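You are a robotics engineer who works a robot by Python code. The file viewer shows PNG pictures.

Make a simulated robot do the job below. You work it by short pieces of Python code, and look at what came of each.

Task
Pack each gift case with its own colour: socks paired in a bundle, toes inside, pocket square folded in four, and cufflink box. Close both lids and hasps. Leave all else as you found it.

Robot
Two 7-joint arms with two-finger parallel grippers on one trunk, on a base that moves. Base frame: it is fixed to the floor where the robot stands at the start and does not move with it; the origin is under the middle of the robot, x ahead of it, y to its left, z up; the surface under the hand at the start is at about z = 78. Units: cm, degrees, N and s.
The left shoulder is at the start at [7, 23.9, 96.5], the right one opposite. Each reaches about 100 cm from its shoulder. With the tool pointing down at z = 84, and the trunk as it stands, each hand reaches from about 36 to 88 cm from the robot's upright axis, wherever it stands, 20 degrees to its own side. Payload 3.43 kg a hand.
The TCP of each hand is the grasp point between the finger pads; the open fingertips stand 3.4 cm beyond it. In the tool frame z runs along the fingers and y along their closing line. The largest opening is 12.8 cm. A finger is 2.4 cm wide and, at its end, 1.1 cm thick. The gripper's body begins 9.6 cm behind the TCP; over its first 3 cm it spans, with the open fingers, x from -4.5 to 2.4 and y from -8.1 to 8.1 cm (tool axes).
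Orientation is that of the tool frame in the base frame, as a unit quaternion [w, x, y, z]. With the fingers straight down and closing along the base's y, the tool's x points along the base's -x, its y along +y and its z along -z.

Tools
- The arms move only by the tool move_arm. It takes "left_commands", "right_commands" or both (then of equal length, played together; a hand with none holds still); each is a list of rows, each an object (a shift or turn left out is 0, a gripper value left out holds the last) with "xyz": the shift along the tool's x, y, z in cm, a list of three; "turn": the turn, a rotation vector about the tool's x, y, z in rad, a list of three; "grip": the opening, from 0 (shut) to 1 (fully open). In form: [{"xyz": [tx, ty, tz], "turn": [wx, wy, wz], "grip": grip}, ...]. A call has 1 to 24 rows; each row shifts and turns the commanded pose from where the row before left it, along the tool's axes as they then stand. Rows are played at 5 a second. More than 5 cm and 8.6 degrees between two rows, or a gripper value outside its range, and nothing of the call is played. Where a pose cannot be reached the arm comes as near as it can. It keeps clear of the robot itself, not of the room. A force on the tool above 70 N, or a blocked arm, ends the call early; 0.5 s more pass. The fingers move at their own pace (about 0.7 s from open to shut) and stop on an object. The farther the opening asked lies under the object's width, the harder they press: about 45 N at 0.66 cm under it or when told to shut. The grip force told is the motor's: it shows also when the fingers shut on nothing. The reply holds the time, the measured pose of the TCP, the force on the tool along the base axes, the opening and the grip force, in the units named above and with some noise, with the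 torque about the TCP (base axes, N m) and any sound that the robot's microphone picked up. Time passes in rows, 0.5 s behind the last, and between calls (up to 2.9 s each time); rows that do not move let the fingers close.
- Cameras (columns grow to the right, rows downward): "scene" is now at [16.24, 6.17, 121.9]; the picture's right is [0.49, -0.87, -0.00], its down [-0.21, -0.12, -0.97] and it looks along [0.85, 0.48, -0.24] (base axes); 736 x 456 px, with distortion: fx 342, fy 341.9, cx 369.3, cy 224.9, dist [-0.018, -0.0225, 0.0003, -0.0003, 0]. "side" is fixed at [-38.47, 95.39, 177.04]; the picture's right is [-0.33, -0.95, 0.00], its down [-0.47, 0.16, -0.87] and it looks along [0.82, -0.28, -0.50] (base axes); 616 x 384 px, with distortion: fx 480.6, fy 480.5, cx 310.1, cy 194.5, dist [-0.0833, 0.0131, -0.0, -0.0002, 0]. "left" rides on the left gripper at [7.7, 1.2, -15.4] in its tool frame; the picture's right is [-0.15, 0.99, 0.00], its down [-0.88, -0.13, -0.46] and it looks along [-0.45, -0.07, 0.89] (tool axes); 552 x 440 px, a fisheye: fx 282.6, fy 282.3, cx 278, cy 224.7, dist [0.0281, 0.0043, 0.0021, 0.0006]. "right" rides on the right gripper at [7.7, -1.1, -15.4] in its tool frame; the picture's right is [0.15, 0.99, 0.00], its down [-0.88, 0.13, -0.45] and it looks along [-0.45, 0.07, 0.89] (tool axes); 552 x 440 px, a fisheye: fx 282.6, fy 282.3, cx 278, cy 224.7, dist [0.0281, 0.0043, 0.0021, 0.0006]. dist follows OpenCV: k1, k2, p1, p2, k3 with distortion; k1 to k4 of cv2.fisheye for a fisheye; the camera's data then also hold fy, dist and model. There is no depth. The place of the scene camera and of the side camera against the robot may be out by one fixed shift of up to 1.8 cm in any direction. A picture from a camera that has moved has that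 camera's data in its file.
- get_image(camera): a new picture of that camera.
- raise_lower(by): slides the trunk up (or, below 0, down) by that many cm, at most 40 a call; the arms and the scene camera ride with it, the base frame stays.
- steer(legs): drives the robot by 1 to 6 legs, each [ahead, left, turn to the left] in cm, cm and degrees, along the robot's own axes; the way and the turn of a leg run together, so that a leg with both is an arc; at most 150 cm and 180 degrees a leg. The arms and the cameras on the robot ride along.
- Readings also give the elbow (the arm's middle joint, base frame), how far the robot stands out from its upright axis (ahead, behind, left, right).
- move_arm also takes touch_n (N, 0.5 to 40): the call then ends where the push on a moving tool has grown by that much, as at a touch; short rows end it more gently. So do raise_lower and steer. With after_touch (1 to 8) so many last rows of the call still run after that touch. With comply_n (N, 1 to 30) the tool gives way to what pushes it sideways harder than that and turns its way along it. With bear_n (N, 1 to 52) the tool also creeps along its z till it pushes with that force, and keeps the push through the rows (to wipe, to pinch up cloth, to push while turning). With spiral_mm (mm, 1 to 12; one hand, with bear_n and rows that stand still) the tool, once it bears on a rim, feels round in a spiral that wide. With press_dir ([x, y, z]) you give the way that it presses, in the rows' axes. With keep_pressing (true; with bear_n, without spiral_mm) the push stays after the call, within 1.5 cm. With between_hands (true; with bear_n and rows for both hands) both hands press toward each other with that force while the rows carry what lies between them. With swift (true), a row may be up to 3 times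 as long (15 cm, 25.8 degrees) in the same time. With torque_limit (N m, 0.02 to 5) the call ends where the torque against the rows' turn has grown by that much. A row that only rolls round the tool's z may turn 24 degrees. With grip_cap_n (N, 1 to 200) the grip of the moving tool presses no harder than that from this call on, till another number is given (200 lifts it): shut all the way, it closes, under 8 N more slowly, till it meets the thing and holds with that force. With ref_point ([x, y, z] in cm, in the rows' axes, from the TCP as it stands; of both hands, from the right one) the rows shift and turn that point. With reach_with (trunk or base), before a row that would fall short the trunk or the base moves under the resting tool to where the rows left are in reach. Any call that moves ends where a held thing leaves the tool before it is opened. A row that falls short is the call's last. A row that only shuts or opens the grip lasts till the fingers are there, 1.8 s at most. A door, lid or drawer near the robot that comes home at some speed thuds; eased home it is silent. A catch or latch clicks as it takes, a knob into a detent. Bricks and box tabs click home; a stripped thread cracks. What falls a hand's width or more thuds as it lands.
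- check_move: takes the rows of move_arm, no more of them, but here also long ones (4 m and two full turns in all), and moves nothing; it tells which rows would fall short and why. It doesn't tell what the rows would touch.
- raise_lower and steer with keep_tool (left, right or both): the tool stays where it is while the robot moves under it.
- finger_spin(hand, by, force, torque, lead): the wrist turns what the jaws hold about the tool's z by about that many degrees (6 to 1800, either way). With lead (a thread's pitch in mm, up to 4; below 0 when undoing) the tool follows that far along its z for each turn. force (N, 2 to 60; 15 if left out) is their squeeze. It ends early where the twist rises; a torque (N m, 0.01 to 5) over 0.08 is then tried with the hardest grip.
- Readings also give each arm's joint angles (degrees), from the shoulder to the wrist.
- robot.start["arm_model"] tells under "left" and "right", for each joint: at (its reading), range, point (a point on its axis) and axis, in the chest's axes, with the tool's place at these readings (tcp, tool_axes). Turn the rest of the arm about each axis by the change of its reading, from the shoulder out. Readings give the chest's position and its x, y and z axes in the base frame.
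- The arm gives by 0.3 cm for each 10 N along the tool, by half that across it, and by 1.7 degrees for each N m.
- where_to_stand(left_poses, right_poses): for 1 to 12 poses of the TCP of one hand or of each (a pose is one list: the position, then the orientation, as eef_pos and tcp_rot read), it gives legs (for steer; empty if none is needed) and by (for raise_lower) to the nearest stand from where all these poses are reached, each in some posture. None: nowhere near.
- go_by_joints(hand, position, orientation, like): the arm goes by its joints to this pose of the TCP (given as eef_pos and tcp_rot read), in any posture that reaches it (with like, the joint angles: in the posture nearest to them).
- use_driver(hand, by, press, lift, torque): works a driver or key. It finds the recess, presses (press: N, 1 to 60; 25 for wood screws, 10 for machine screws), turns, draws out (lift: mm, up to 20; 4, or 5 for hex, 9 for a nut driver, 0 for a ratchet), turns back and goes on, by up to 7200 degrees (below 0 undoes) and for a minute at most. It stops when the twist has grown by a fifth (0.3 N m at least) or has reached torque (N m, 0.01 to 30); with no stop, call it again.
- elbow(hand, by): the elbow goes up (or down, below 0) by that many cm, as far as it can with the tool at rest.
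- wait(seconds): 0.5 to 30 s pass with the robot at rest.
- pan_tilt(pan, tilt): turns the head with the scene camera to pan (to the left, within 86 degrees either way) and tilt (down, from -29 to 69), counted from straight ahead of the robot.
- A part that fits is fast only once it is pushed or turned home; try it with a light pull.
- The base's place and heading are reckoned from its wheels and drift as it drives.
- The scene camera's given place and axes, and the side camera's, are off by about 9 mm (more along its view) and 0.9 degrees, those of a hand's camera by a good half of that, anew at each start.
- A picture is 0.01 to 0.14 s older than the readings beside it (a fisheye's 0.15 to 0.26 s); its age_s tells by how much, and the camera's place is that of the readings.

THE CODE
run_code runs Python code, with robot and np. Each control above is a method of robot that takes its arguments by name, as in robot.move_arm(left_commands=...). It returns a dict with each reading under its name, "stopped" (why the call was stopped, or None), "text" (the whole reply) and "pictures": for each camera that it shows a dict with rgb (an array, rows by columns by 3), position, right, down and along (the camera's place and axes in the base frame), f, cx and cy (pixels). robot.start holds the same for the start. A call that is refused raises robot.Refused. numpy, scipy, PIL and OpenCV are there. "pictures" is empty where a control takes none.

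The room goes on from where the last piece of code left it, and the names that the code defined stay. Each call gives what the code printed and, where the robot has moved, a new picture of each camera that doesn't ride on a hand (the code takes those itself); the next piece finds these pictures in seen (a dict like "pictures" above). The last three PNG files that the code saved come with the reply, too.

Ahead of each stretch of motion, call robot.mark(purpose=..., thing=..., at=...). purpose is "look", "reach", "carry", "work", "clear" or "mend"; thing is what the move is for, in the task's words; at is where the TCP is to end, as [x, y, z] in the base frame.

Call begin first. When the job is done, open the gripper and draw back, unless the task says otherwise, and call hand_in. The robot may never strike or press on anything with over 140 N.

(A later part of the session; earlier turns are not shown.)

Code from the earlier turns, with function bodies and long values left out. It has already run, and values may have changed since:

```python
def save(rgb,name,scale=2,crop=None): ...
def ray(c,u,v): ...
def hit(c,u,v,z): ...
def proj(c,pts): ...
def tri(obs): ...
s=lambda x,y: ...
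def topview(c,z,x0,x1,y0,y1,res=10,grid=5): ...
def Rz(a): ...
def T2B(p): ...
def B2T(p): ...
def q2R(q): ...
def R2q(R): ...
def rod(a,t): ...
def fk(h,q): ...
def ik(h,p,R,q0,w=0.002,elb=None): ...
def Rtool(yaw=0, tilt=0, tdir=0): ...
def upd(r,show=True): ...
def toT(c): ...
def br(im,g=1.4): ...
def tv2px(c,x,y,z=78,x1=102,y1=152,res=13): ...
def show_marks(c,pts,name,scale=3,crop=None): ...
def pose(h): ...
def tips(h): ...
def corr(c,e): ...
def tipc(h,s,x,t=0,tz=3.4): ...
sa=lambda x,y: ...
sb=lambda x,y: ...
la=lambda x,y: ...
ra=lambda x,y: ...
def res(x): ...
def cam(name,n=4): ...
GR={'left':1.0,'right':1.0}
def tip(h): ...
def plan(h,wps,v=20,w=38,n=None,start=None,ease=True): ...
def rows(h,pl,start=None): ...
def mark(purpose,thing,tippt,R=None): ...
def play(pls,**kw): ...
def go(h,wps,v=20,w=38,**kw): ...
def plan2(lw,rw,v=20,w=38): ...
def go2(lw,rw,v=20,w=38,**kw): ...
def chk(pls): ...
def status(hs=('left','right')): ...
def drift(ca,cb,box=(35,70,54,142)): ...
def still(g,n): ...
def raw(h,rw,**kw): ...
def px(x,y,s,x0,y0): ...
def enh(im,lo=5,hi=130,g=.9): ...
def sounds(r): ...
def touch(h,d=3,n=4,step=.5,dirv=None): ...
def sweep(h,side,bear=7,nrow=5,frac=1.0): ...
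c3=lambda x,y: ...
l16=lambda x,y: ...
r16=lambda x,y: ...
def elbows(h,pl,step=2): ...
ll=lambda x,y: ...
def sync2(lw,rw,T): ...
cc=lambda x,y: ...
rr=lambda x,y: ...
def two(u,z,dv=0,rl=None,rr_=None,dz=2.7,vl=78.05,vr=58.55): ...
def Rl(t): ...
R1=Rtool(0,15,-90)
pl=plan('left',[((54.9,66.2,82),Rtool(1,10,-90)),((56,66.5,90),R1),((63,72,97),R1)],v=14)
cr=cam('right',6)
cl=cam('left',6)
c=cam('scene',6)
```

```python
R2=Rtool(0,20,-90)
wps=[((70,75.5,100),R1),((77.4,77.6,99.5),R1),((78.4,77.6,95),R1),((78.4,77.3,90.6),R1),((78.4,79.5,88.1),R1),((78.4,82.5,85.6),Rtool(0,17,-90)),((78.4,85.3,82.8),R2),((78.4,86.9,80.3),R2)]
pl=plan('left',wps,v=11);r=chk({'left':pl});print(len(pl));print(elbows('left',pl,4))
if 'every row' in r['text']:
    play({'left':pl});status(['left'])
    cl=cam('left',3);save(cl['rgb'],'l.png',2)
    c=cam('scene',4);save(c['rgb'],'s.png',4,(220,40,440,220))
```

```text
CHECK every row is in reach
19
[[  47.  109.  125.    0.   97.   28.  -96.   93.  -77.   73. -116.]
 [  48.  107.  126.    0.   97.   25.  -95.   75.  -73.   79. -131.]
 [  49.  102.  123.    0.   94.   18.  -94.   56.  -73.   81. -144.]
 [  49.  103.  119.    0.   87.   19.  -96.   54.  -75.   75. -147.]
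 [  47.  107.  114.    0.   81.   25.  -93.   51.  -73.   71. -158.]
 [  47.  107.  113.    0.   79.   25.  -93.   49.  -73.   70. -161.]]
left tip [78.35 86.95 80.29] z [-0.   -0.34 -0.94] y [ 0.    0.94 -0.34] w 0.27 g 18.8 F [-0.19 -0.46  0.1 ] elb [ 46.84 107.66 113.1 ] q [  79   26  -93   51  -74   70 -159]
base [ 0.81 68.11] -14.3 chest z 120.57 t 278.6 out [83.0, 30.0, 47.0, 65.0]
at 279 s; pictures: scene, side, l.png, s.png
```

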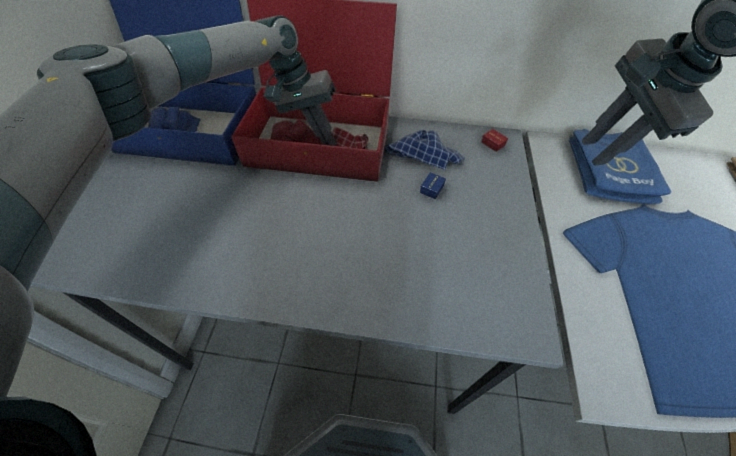

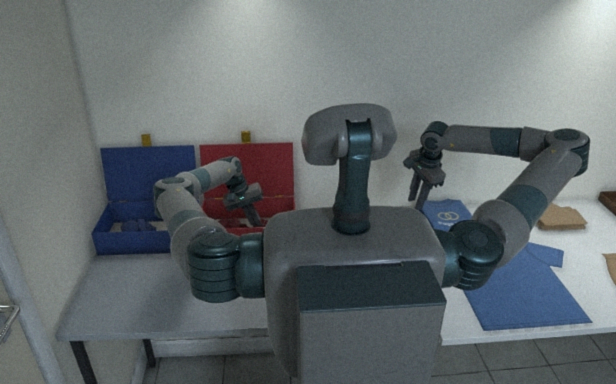

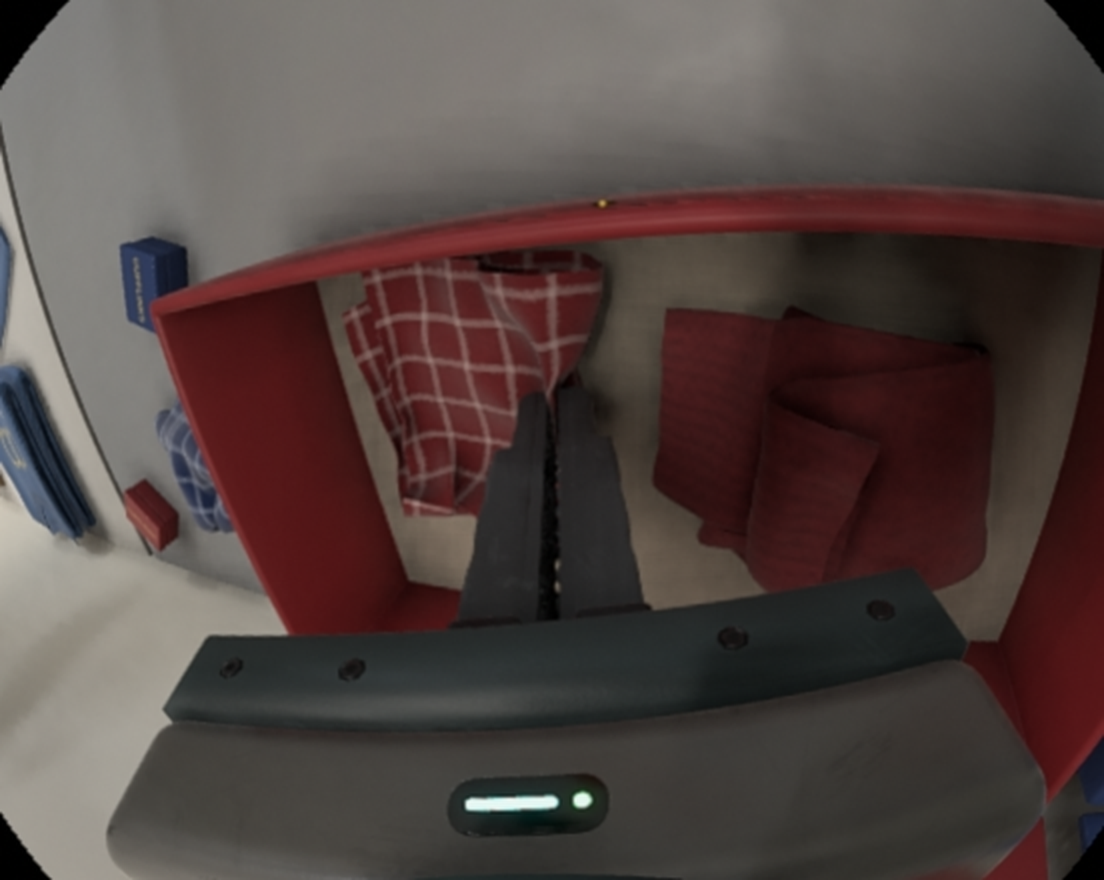

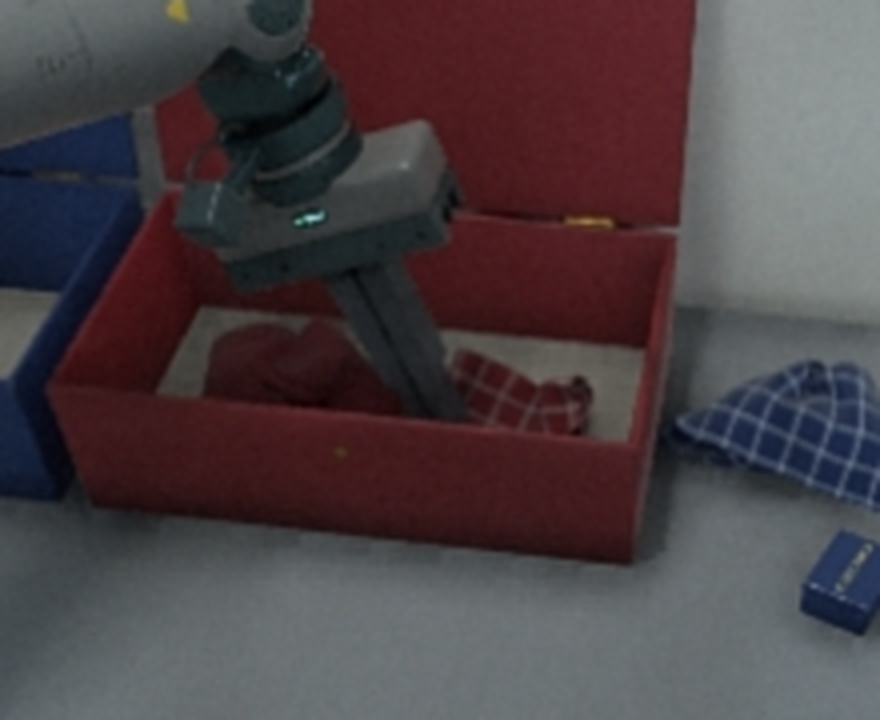

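```python
go('left',[((78.4,87.6,79.6),R2)],v=5)
mark('clear','red pocket square',(72,84,97))
raw('left',[{'xyz':[0,-.2,0],'grip':.08},{'xyz':[0,-.3,-.2],'grip':.15},{'grip':.15}])
p,R=tip('left')
go('left',[(p-R[:,2]*3,R,2.2),((77.6,88,89),Rtool(4,14,-80),4),((74,85,96),Rtool(12,8,-20),6)],v=14);status(['left'])
cl=cam('left',4);save(cl['rgb'],'l.png',2);save(enh(topview(cl,79,68,94,72,110,24,5),0,160),'top2.png',1)
c=cam('scene',4);save(c['rgb'],'s.png',4,(220,40,440,220))
```

```text
left tip [73.88 85.04 96.04] z [ 0.13 -0.05 -0.99] y [-0.2   0.98 -0.07] w 6.09 g 0.1 F [ 0.09  0.44 -1.  ] elb [ 45.94 110.32 125.9 ] q [  99   30 -101   82  -86   77 -117]
base [ 0.81 68.11] -14.3 chest z 120.51 t 282.6 out [76.0, 30.0, 50.0, 65.0]
at 283 s; pictures: scene, side, l.png, top2.png, s.png
```

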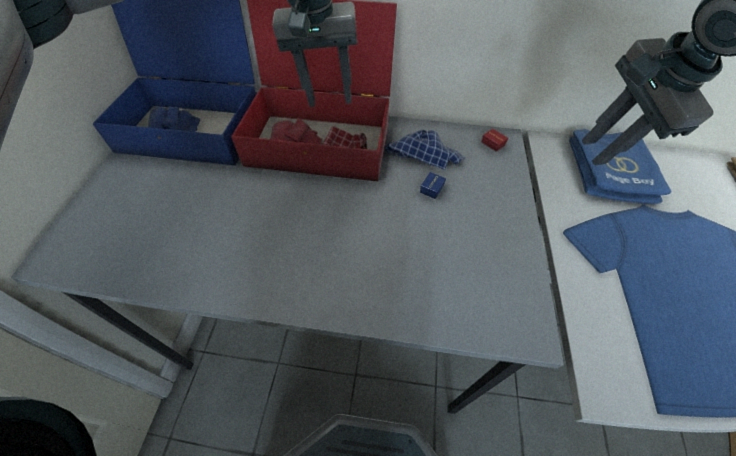

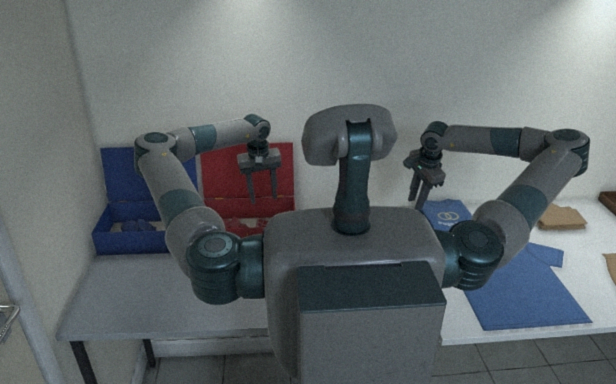

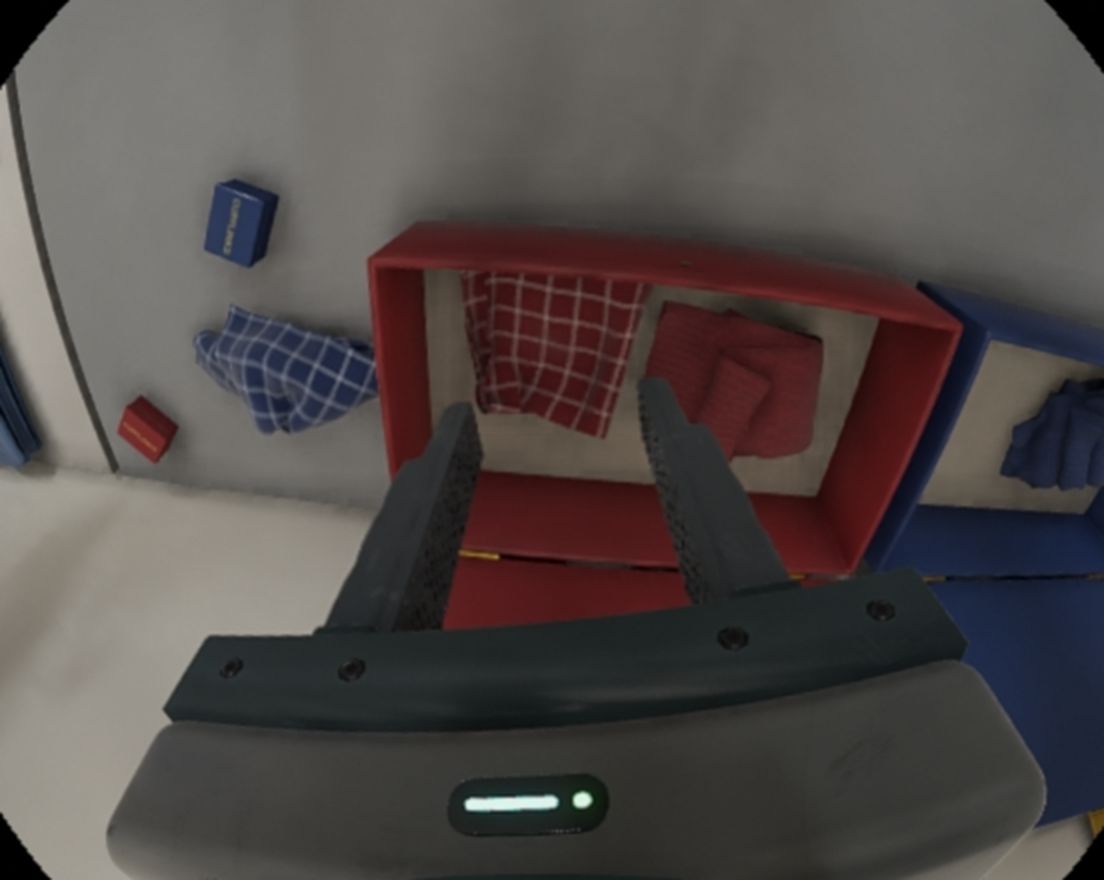

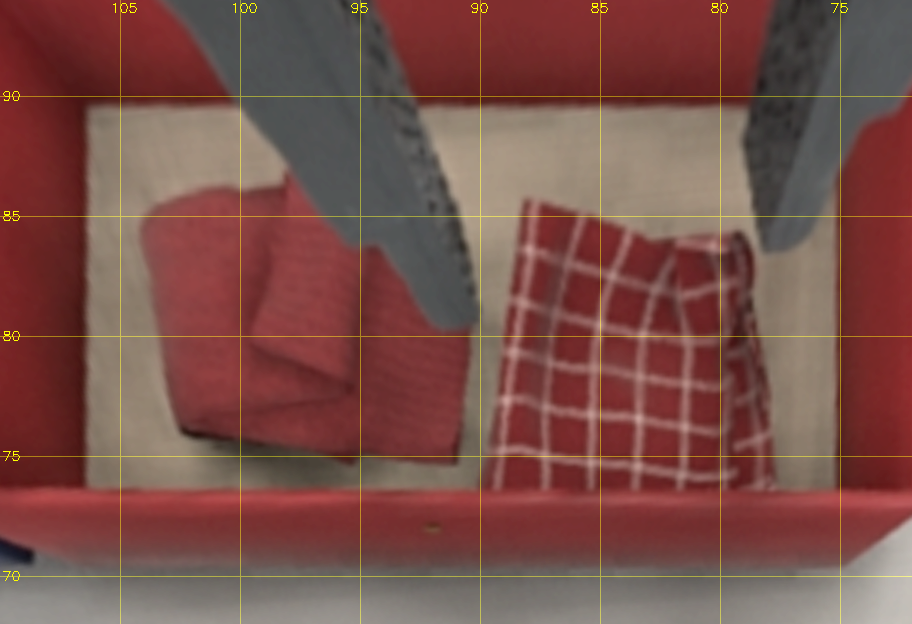

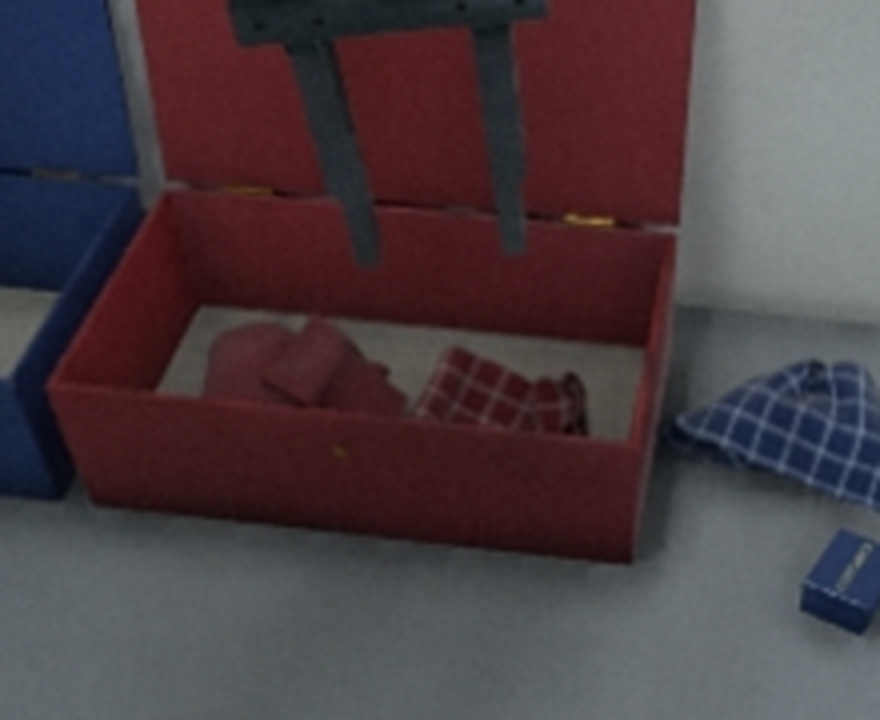

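```python
cl=cam('left',12);save(enh(cl['rgb'],0,150),'l.png',9,(210,120,340,235))
c=cam('scene',12);save(enh(c['rgb'],0,110),'s.png',12,(310,112,390,160))
cr=cam('right',8)
ims=[enh(topview(k,79,72,93,50,76,24,5),0,170) for k in (cl,cr,c)]
save(np.hstack(ims),'top.png',1)
```

```text
at 283 s; pictures: l.png, s.png, top.png
```

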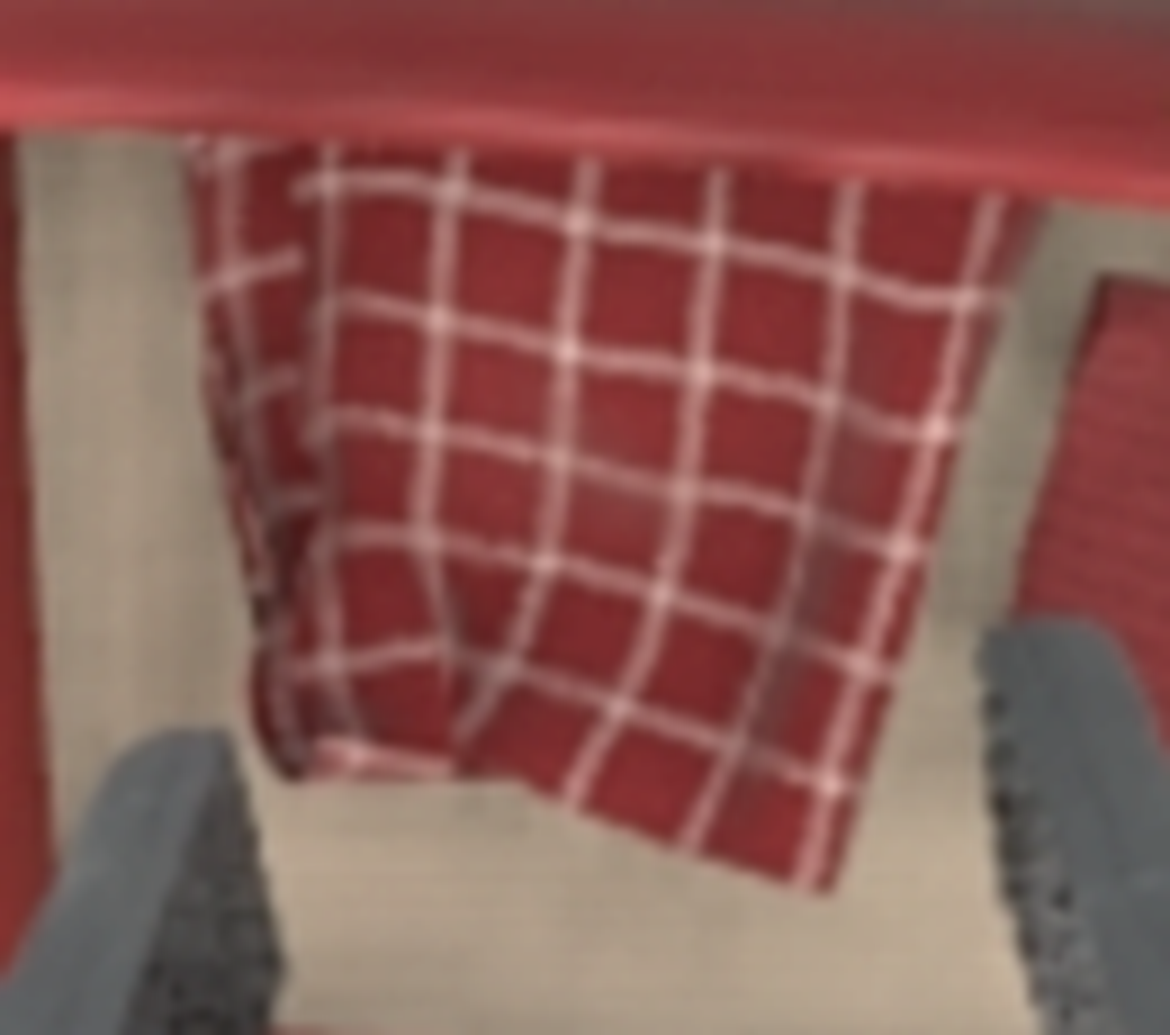

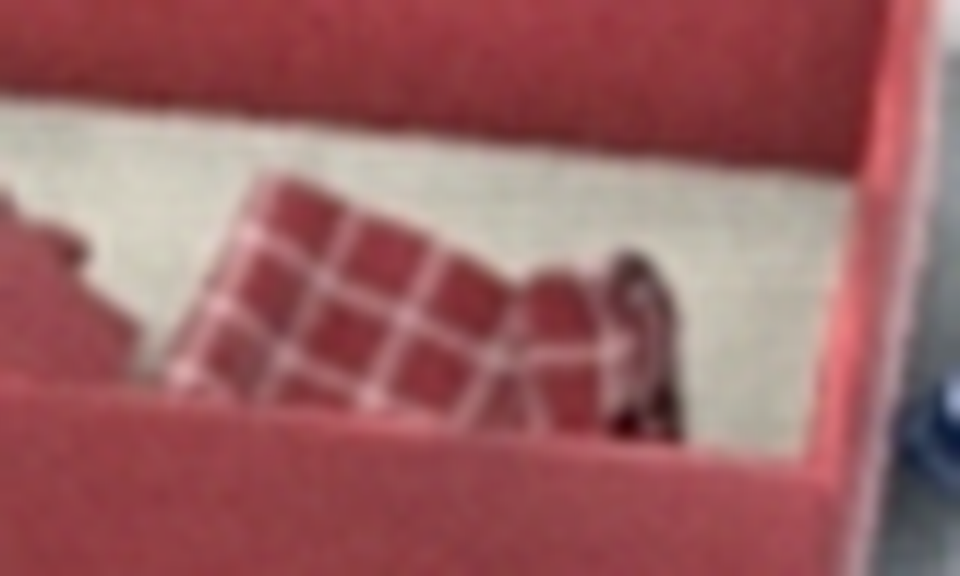

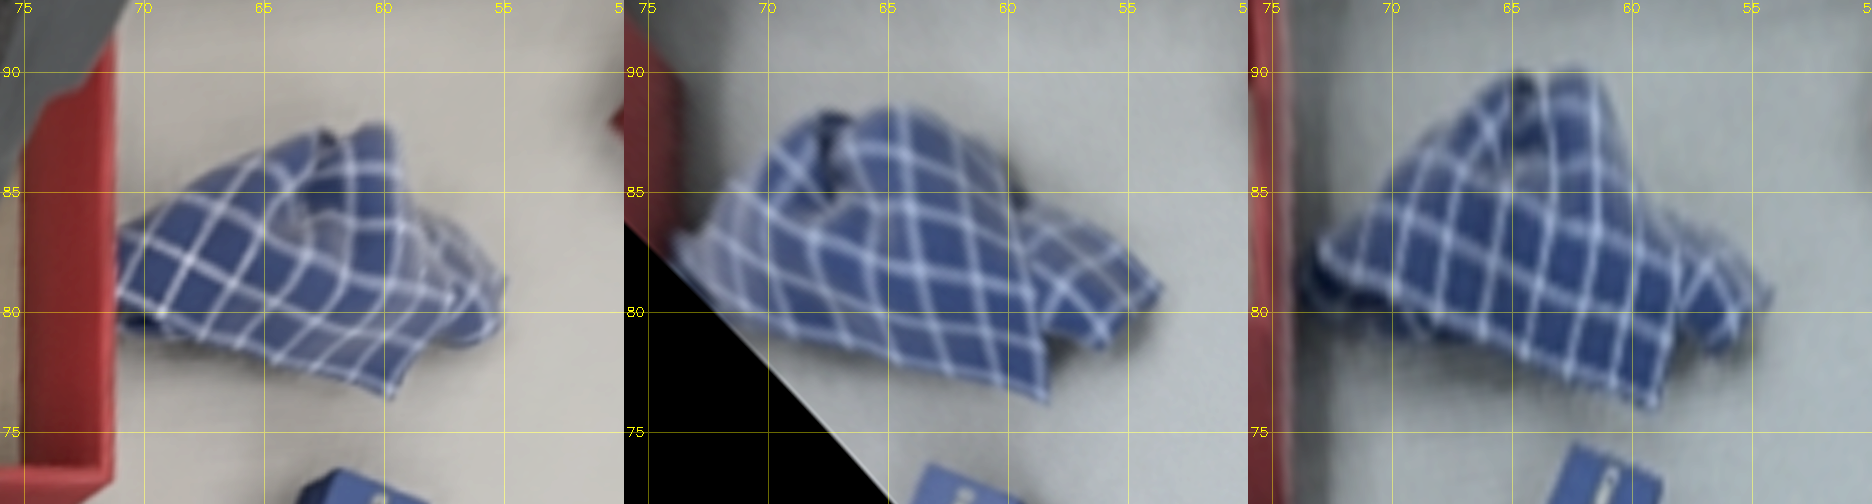

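```python
dA=np.array([np.cos(np.radians(32)),np.sin(np.radians(32)),0])
A=np.array([76.6,59.0,78.2])
RA=Rtool(122,9,-22)
pA=A+dA*1.25
wps=[((73,74,95),Rtool(55,12,-20),4),((75.5,63,89),Rtool(105,12,-22),3.2),(pA+[-.8,.3,5.5],RA,3.2)]
pl=plan('left',wps+[(pA,RA,3.2)]);r=chk({'left':pl});print(elbows('left',pl,3));print(RA)
```

```text
CHECK every row is in reach
[[  47.  109.  126.    0.   98.   29. -102.   81.  -86.   77. -112.]
 [  48.  106.  126.    0.   98.   24. -102.   83.  -88.   74.  -82.]
 [  49.  102.  125.    0.   97.   18. -102.   81.  -90.   73.  -55.]
 [  50.   97.  124.    0.   95.   11. -102.   74.  -90.   72.  -31.]
 [  51.   91.  121.    0.   91.    3. -102.   63.  -91.   70.  -11.]
 [  50.   84.  114.    0.   82.   -6. -103.   42.  -90.   68.   -8.]
 [  49.   83.  113.    0.   81.   -8. -103.   39.  -90.   67.  -10.]]
[[ 0.52 -0.84  0.15]
 [-0.84 -0.53 -0.06]
 [ 0.13 -0.09 -0.99]]
at 283 s; pictures: scene, side
```

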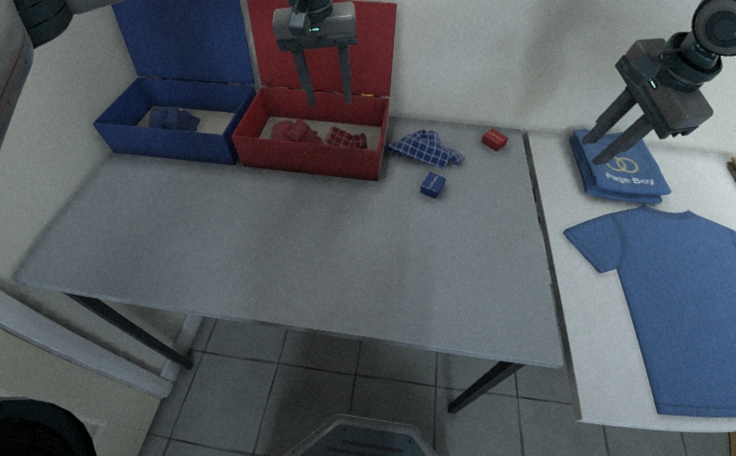

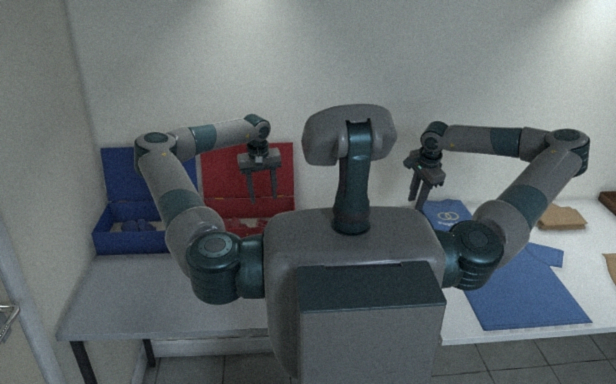

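```python
mark('reach','blue pocket square',pA,RA)
go('left',wps,grip_cap_n=200);status(['left'])
cl=cam('left',6);save(cl['rgb'],'l.png',2);save(enh(topview(cl,78.4,68,92,48,76,32,5),0,170),'top.png',1)
```

```text
left tip [76.87 59.85 83.76] z [ 0.14 -0.06 -0.99] y [-0.84 -0.54 -0.09] w 3.16 g 0.0 F [ 0.33  3.91 -2.4 ] elb [ 50.02  86.17 117.3 ] q [  87   -4 -103   50  -89   70   -4]
base [ 0.81 68.11] -14.3 chest z 120.43 t 287.0 out [81.0, 30.0, 30.0, 65.0]
at 287 s; pictures: scene, side, l.png, top.png
```

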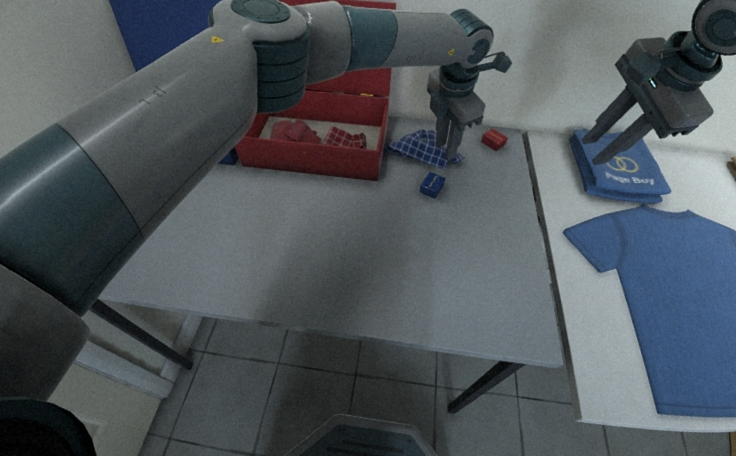

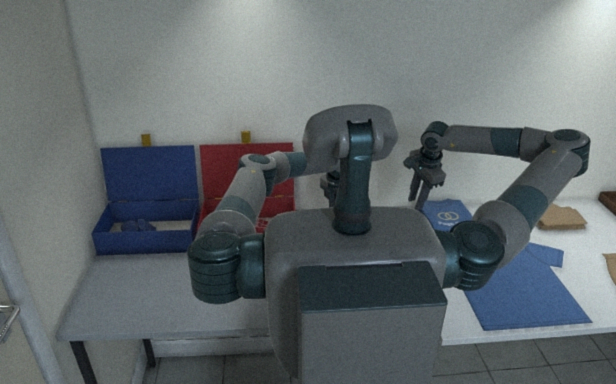

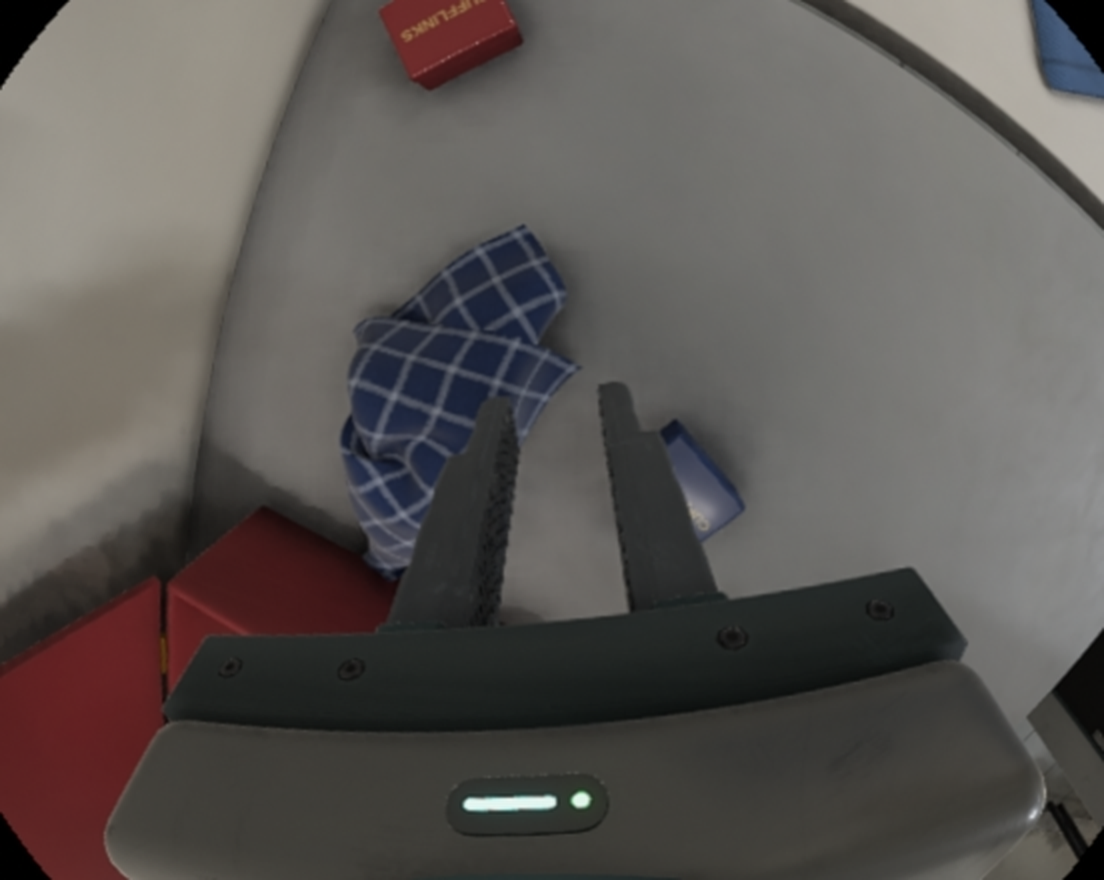

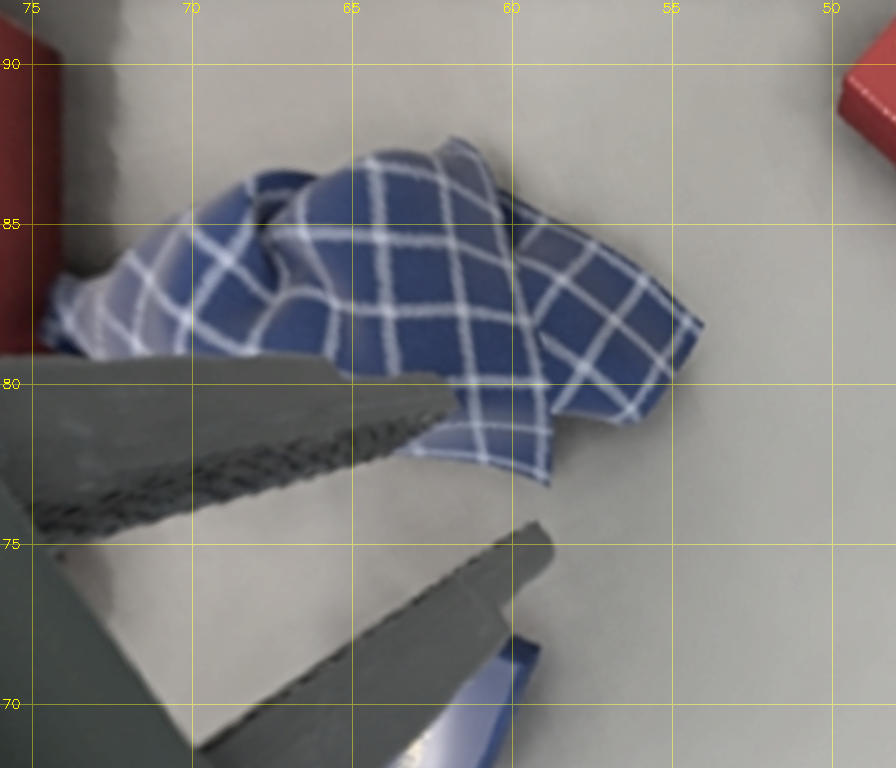

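```python
RA=Rtool(143,9,-15);pA=np.array([77.75,59.9,78.2])
mark('reach','blue pocket square',pA,RA)
go('left',[(pA+[-.4,.1,2.8],RA,3.0),(pA+[-.1,0,1.0],RA,3.0)],v=10)
touch('left',1.8,3,.4);status(['left'])
cl=cam('left',3);save(cl['rgb'],'l0.png',3,(150,90,400,300))
mark('work','blue pocket square',pA,RA)
sweep('left',-1,bear=5,frac=.5);raw('left',still(0,2));status(['left'])
cl=cam('left',3);save(cl['rgb'],'l1.png',3,(150,90,400,300))
```

```text
STOPPED stopped in row 4 (left hand): the force on the tool changed by as much as was asked; the commanded pose now lies on the row's line, as far along as the tool got
left tip [77.72 59.92 78.4 ] z [ 0.15 -0.04 -0.99] y [-0.6  -0.8  -0.06] w 2.86 g 0.1 F [-0.27 -0.17  1.2 ] elb [ 49.19  83.37 113.8 ] q [  82   -7 -104   41  -91   68   13]
base [ 0.81 68.11] -14.3 chest z 120.43 t 290.0 out [81.0, 30.0, 30.0, 65.0]
left tip [78.19 60.39 78.3 ] z [ 0.15 -0.04 -0.99] y [-0.6  -0.8  -0.06] w 0.0 g 35.5 F [-1.21 -0.93  5.1 ] elb [ 49.11  83.25 113.6 ] q [  82   -8 -104   40  -91   68   12]
base [ 0.81 68.11] -14.3 chest z 120.44 t 292.2 out [82.0, 30.0, 30.0, 65.0]
at 292 s; pictures: scene, side, l0.png, l1.png
```

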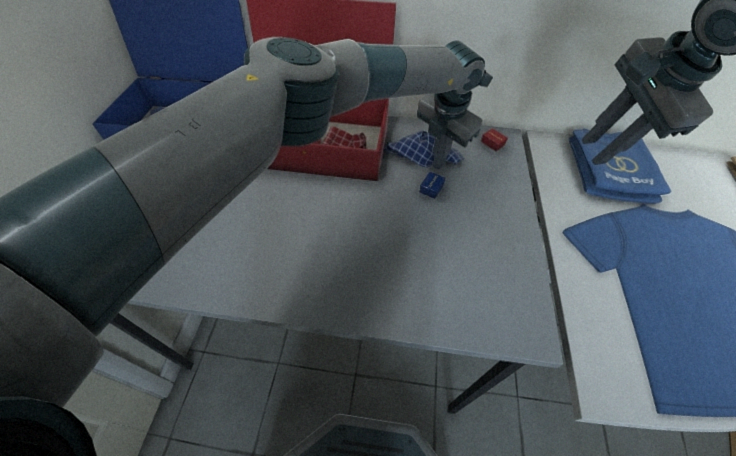

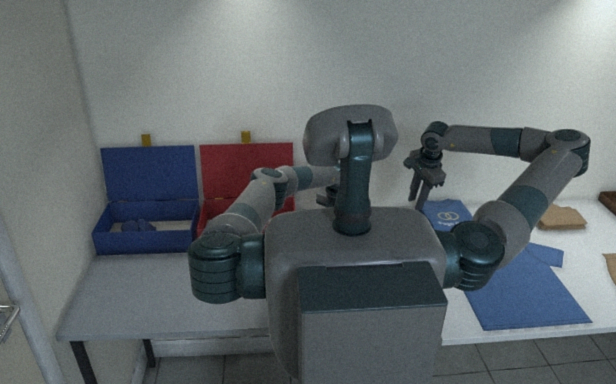

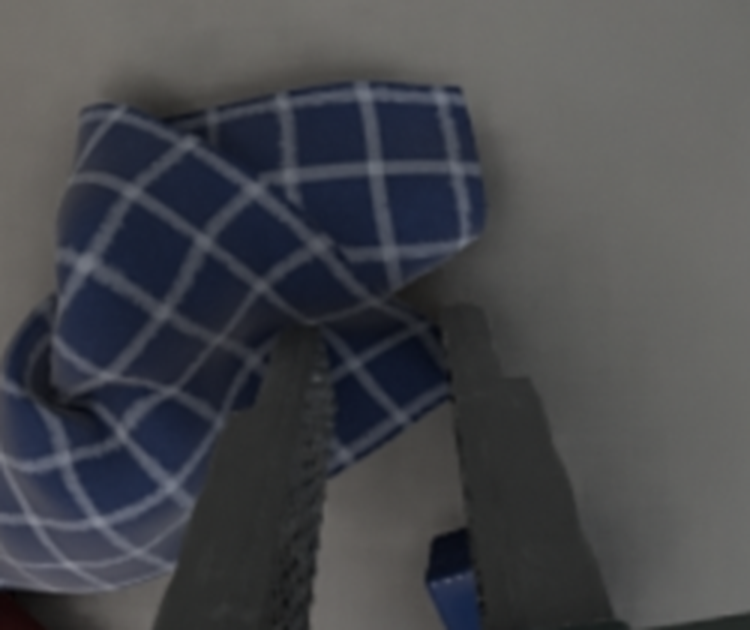

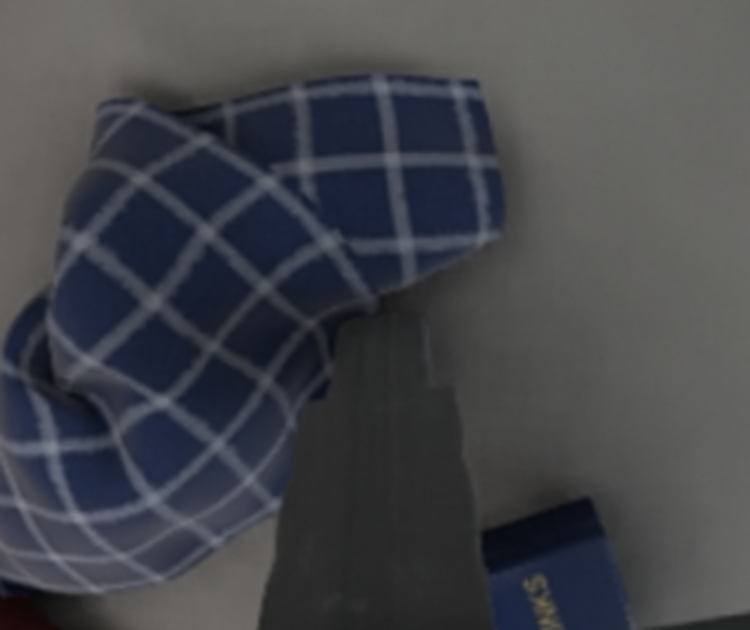

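```python
p,R=tip('left')
mark('mend','blue pocket square',p+[-.8,-.6,3.5],R)
go('left',[(p+[-.1,-.1,1.2],R,0.6),(p+[-.6,-.5,4.0],R,3.6)],v=8)
r=upd(robot.steer(legs=[[6,0,0]],keep_tool='left'));print(r['stopped']);status()
cl=cam('left',6);save(cl['rgb'],'l.png',2);save(enh(topview(cl,78.4,68,92,48,76,32,5),0,170),'top.png',1)
c=cam('scene',6);save(enh(topview(c,78.4,68,92,48,76,32,5),0,170),'top2.png',1)
```

```text
None
left tip [77.43 59.96 82.18] z [ 0.15 -0.04 -0.99] y [-0.6  -0.8  -0.06] w 3.6 g 0.0 F [ 0.38  0.51 -0.5 ] elb [ 56.3   89.44 117.7 ] q [  88    1 -105   66  -94   69   31]
right tip [69.93 37.14 98.13] z [ 0.25  0.05 -0.97] y [0.91 0.33 0.25] w 3.03 g 0.0 F [ 1.01  0.47 -0.6 ] elb [ 40.05  11.29 129.3 ] q [ 111   54 -113  110  -91   70  -54]
base [ 6.59 68.51] -14.3 chest z 120.44 t 295.5 out [75.0, 30.0, 30.0, 65.0]
at 295 s; pictures: scene, side, l.png, top.png, top2.png
```

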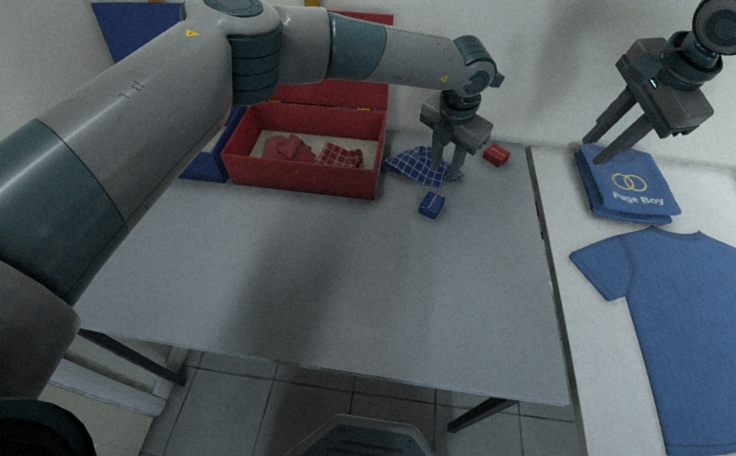

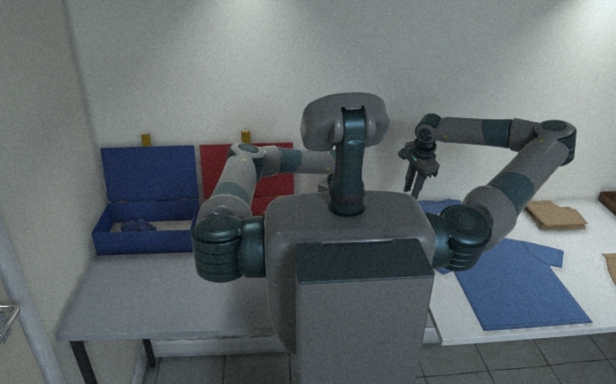

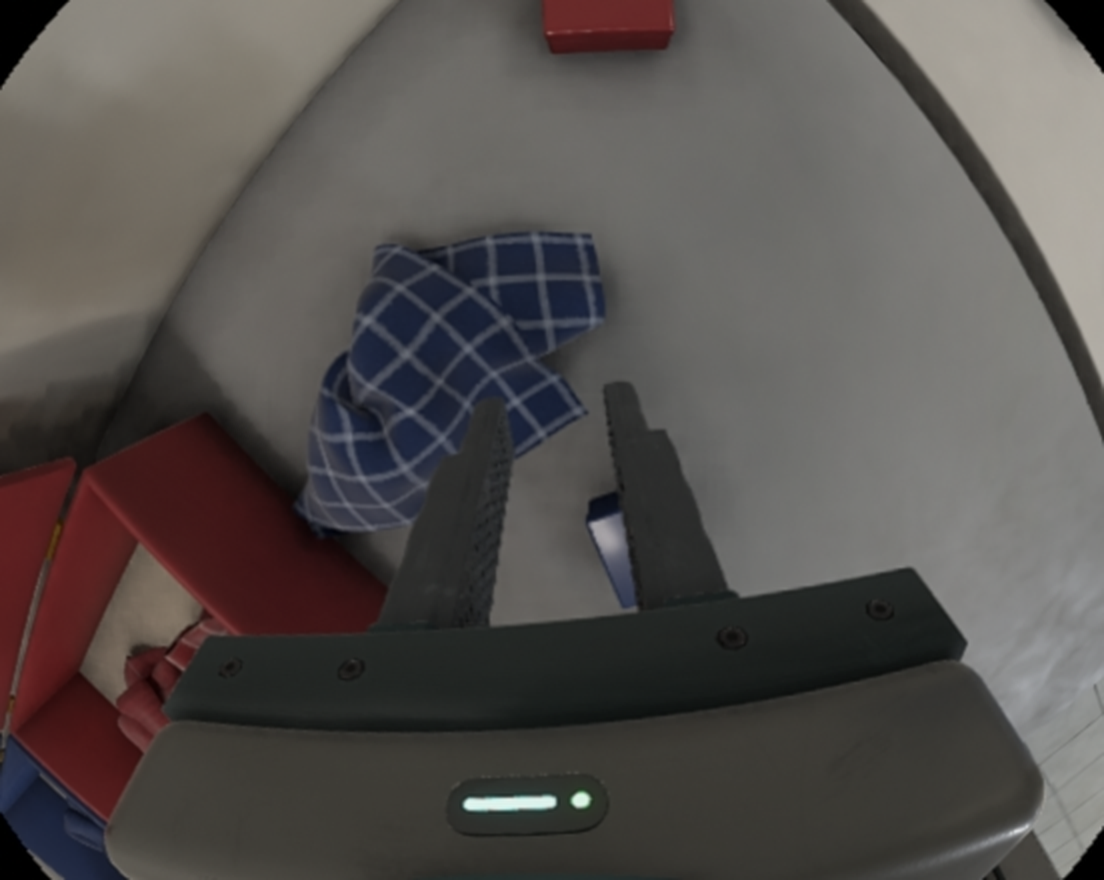

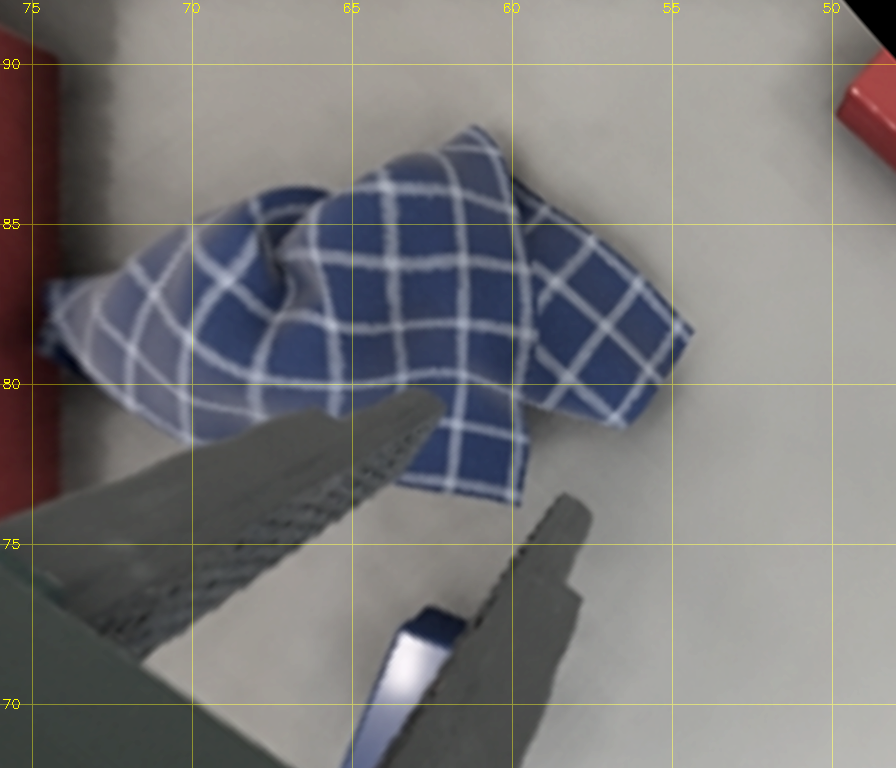

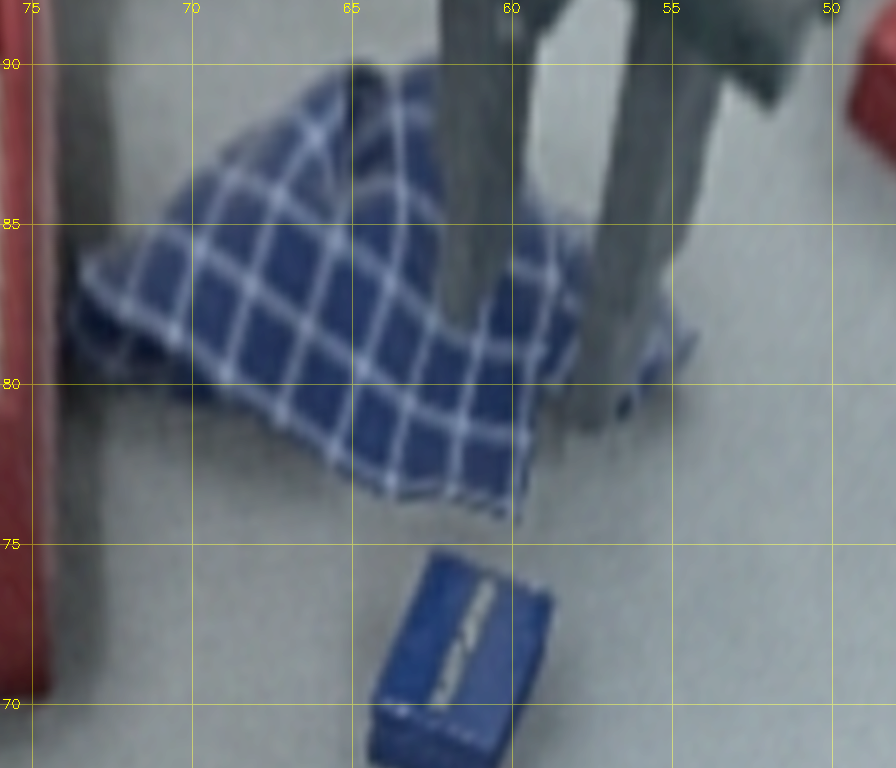

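```python
dA=np.array([np.cos(np.radians(42)),np.sin(np.radians(42)),0])
RA=Rtool(132,2.5,42);pA=np.array([76.1,59.8,78.2])+dA*2.0
mark('mend','blue pocket square',pA,RA)
go('left',[(pA+[0,0,2.2],RA,3.0),(pA+[0,0,0.9],RA,3.0)],v=8)
touch('left',1.8,3,.4);status(['left'])
cl=cam('left',3);save(cl['rgb'],'l0.png',3,(150,90,400,300))
raw('left',[{'grip':round(GR['left'],3)},{'grip':0.0},{'grip':0.0},{'grip':0.0}],bear_n=8);status(['left'])
cl=cam('left',3);save(cl['rgb'],'l1.png',3,(150,90,400,300))
```

```text
STOPPED stopped in row 5 (left hand): the force on the tool changed by as much as was asked; the commanded pose now lies on the row's line, as far along as the tool got
left tip [77.69 61.11 78.2 ] z [ 0.03  0.03 -1.  ] y [-0.74 -0.67 -0.04] w 3.03 g 0.0 F [0.12 0.75 1.9 ] elb [ 55.55  85.53 114.5 ] q [  83   -5 -105   51  -89   74    9]
base [ 6.58 68.51] -14.3 chest z 120.43 t 298.2 out [77.0, 30.0, 30.0, 65.0]
left tip [77.65 61.06 78.12] z [ 0.03  0.03 -1.  ] y [-0.74 -0.67 -0.04] w 0.1 g 1.3 F [-1.04 -0.78  8.8 ] elb [ 55.55  85.53 114.4 ] q [  83   -5 -105   51  -89   74    9]
base [ 6.58 68.51] -14.3 chest z 120.44 t 304.1 out [77.0, 30.0, 30.0, 65.0]
at 304 s; pictures: scene, side, l0.png, l1.png
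```

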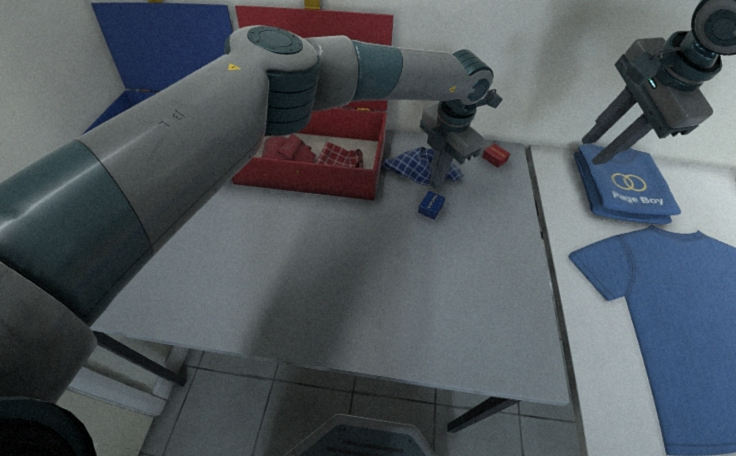

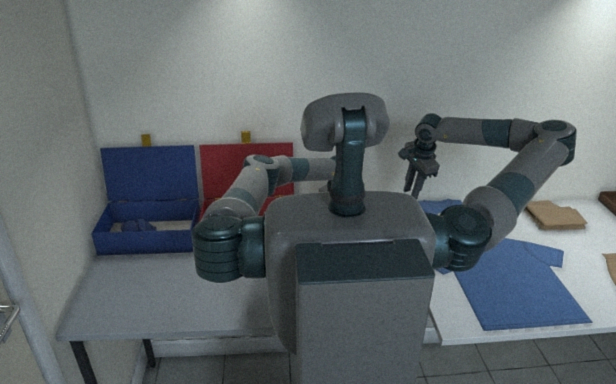

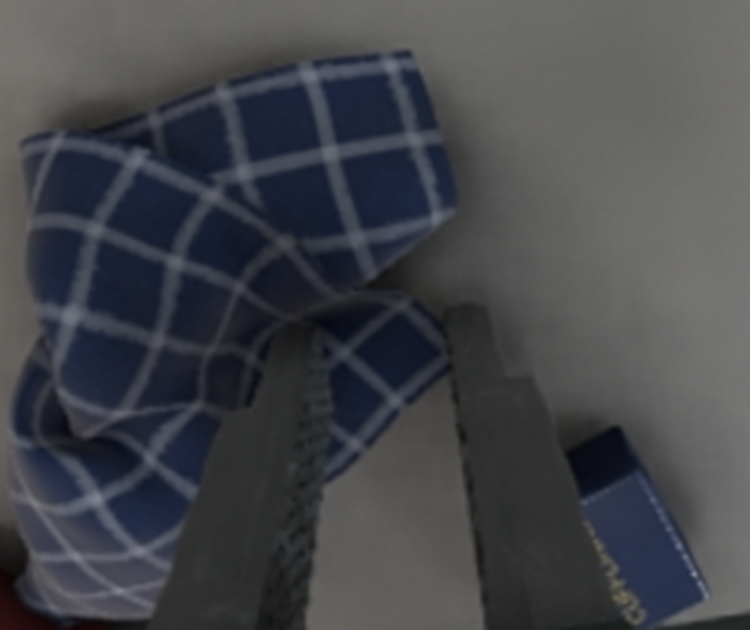

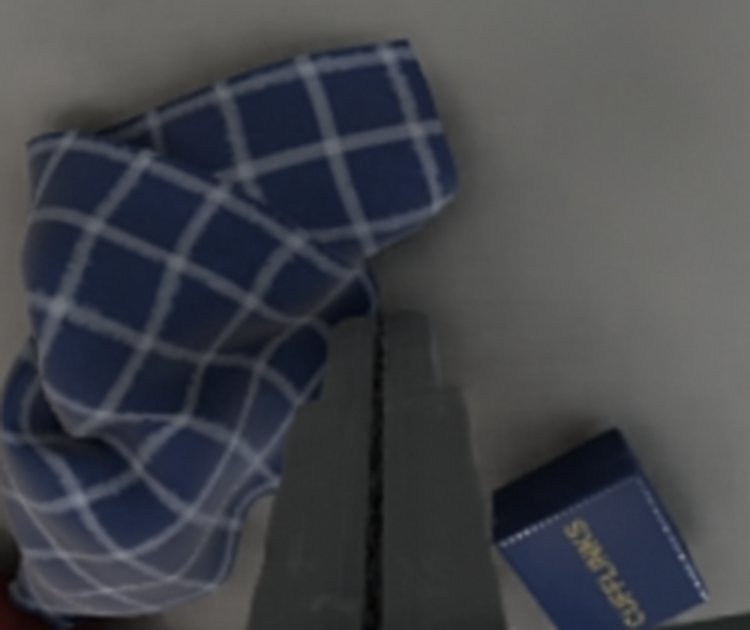

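```python
mark('carry','blue pocket square',(73,68,91),Rtool(110,18,-70))
wps=[((77.8,61.6,81.5),RA),((76.5,64,87),Rtool(122,10,-60)),((73,68,91),Rtool(110,18,-70))]
go('left',wps,v=10);status(['left'])
cl=cam('left',4);save(cl['rgb'],'l.png',2)
c=cam('scene',6);save(enh(c['rgb'],0,140),'s.png',5,(350,70,530,230))
cr=cam('right',4);save(cr['rgb'],'r.png',2)
```

```text
left tip [72.94 68.03 90.63] z [ 0.11 -0.29 -0.95] y [-0.94 -0.34 -0.  ] w 0.07 g 0.0 F [ 0.32 -0.85  0.4 ] elb [ 54.1  105.92 120.5 ] q [ 91  23 -97  92 -90  65  -2]
base [ 6.58 68.51] -14.3 chest z 120.43 t 306.6 out [72.0, 30.0, 45.0, 65.0]
at 307 s; pictures: scene, side, l.png, s.png, r.png
```

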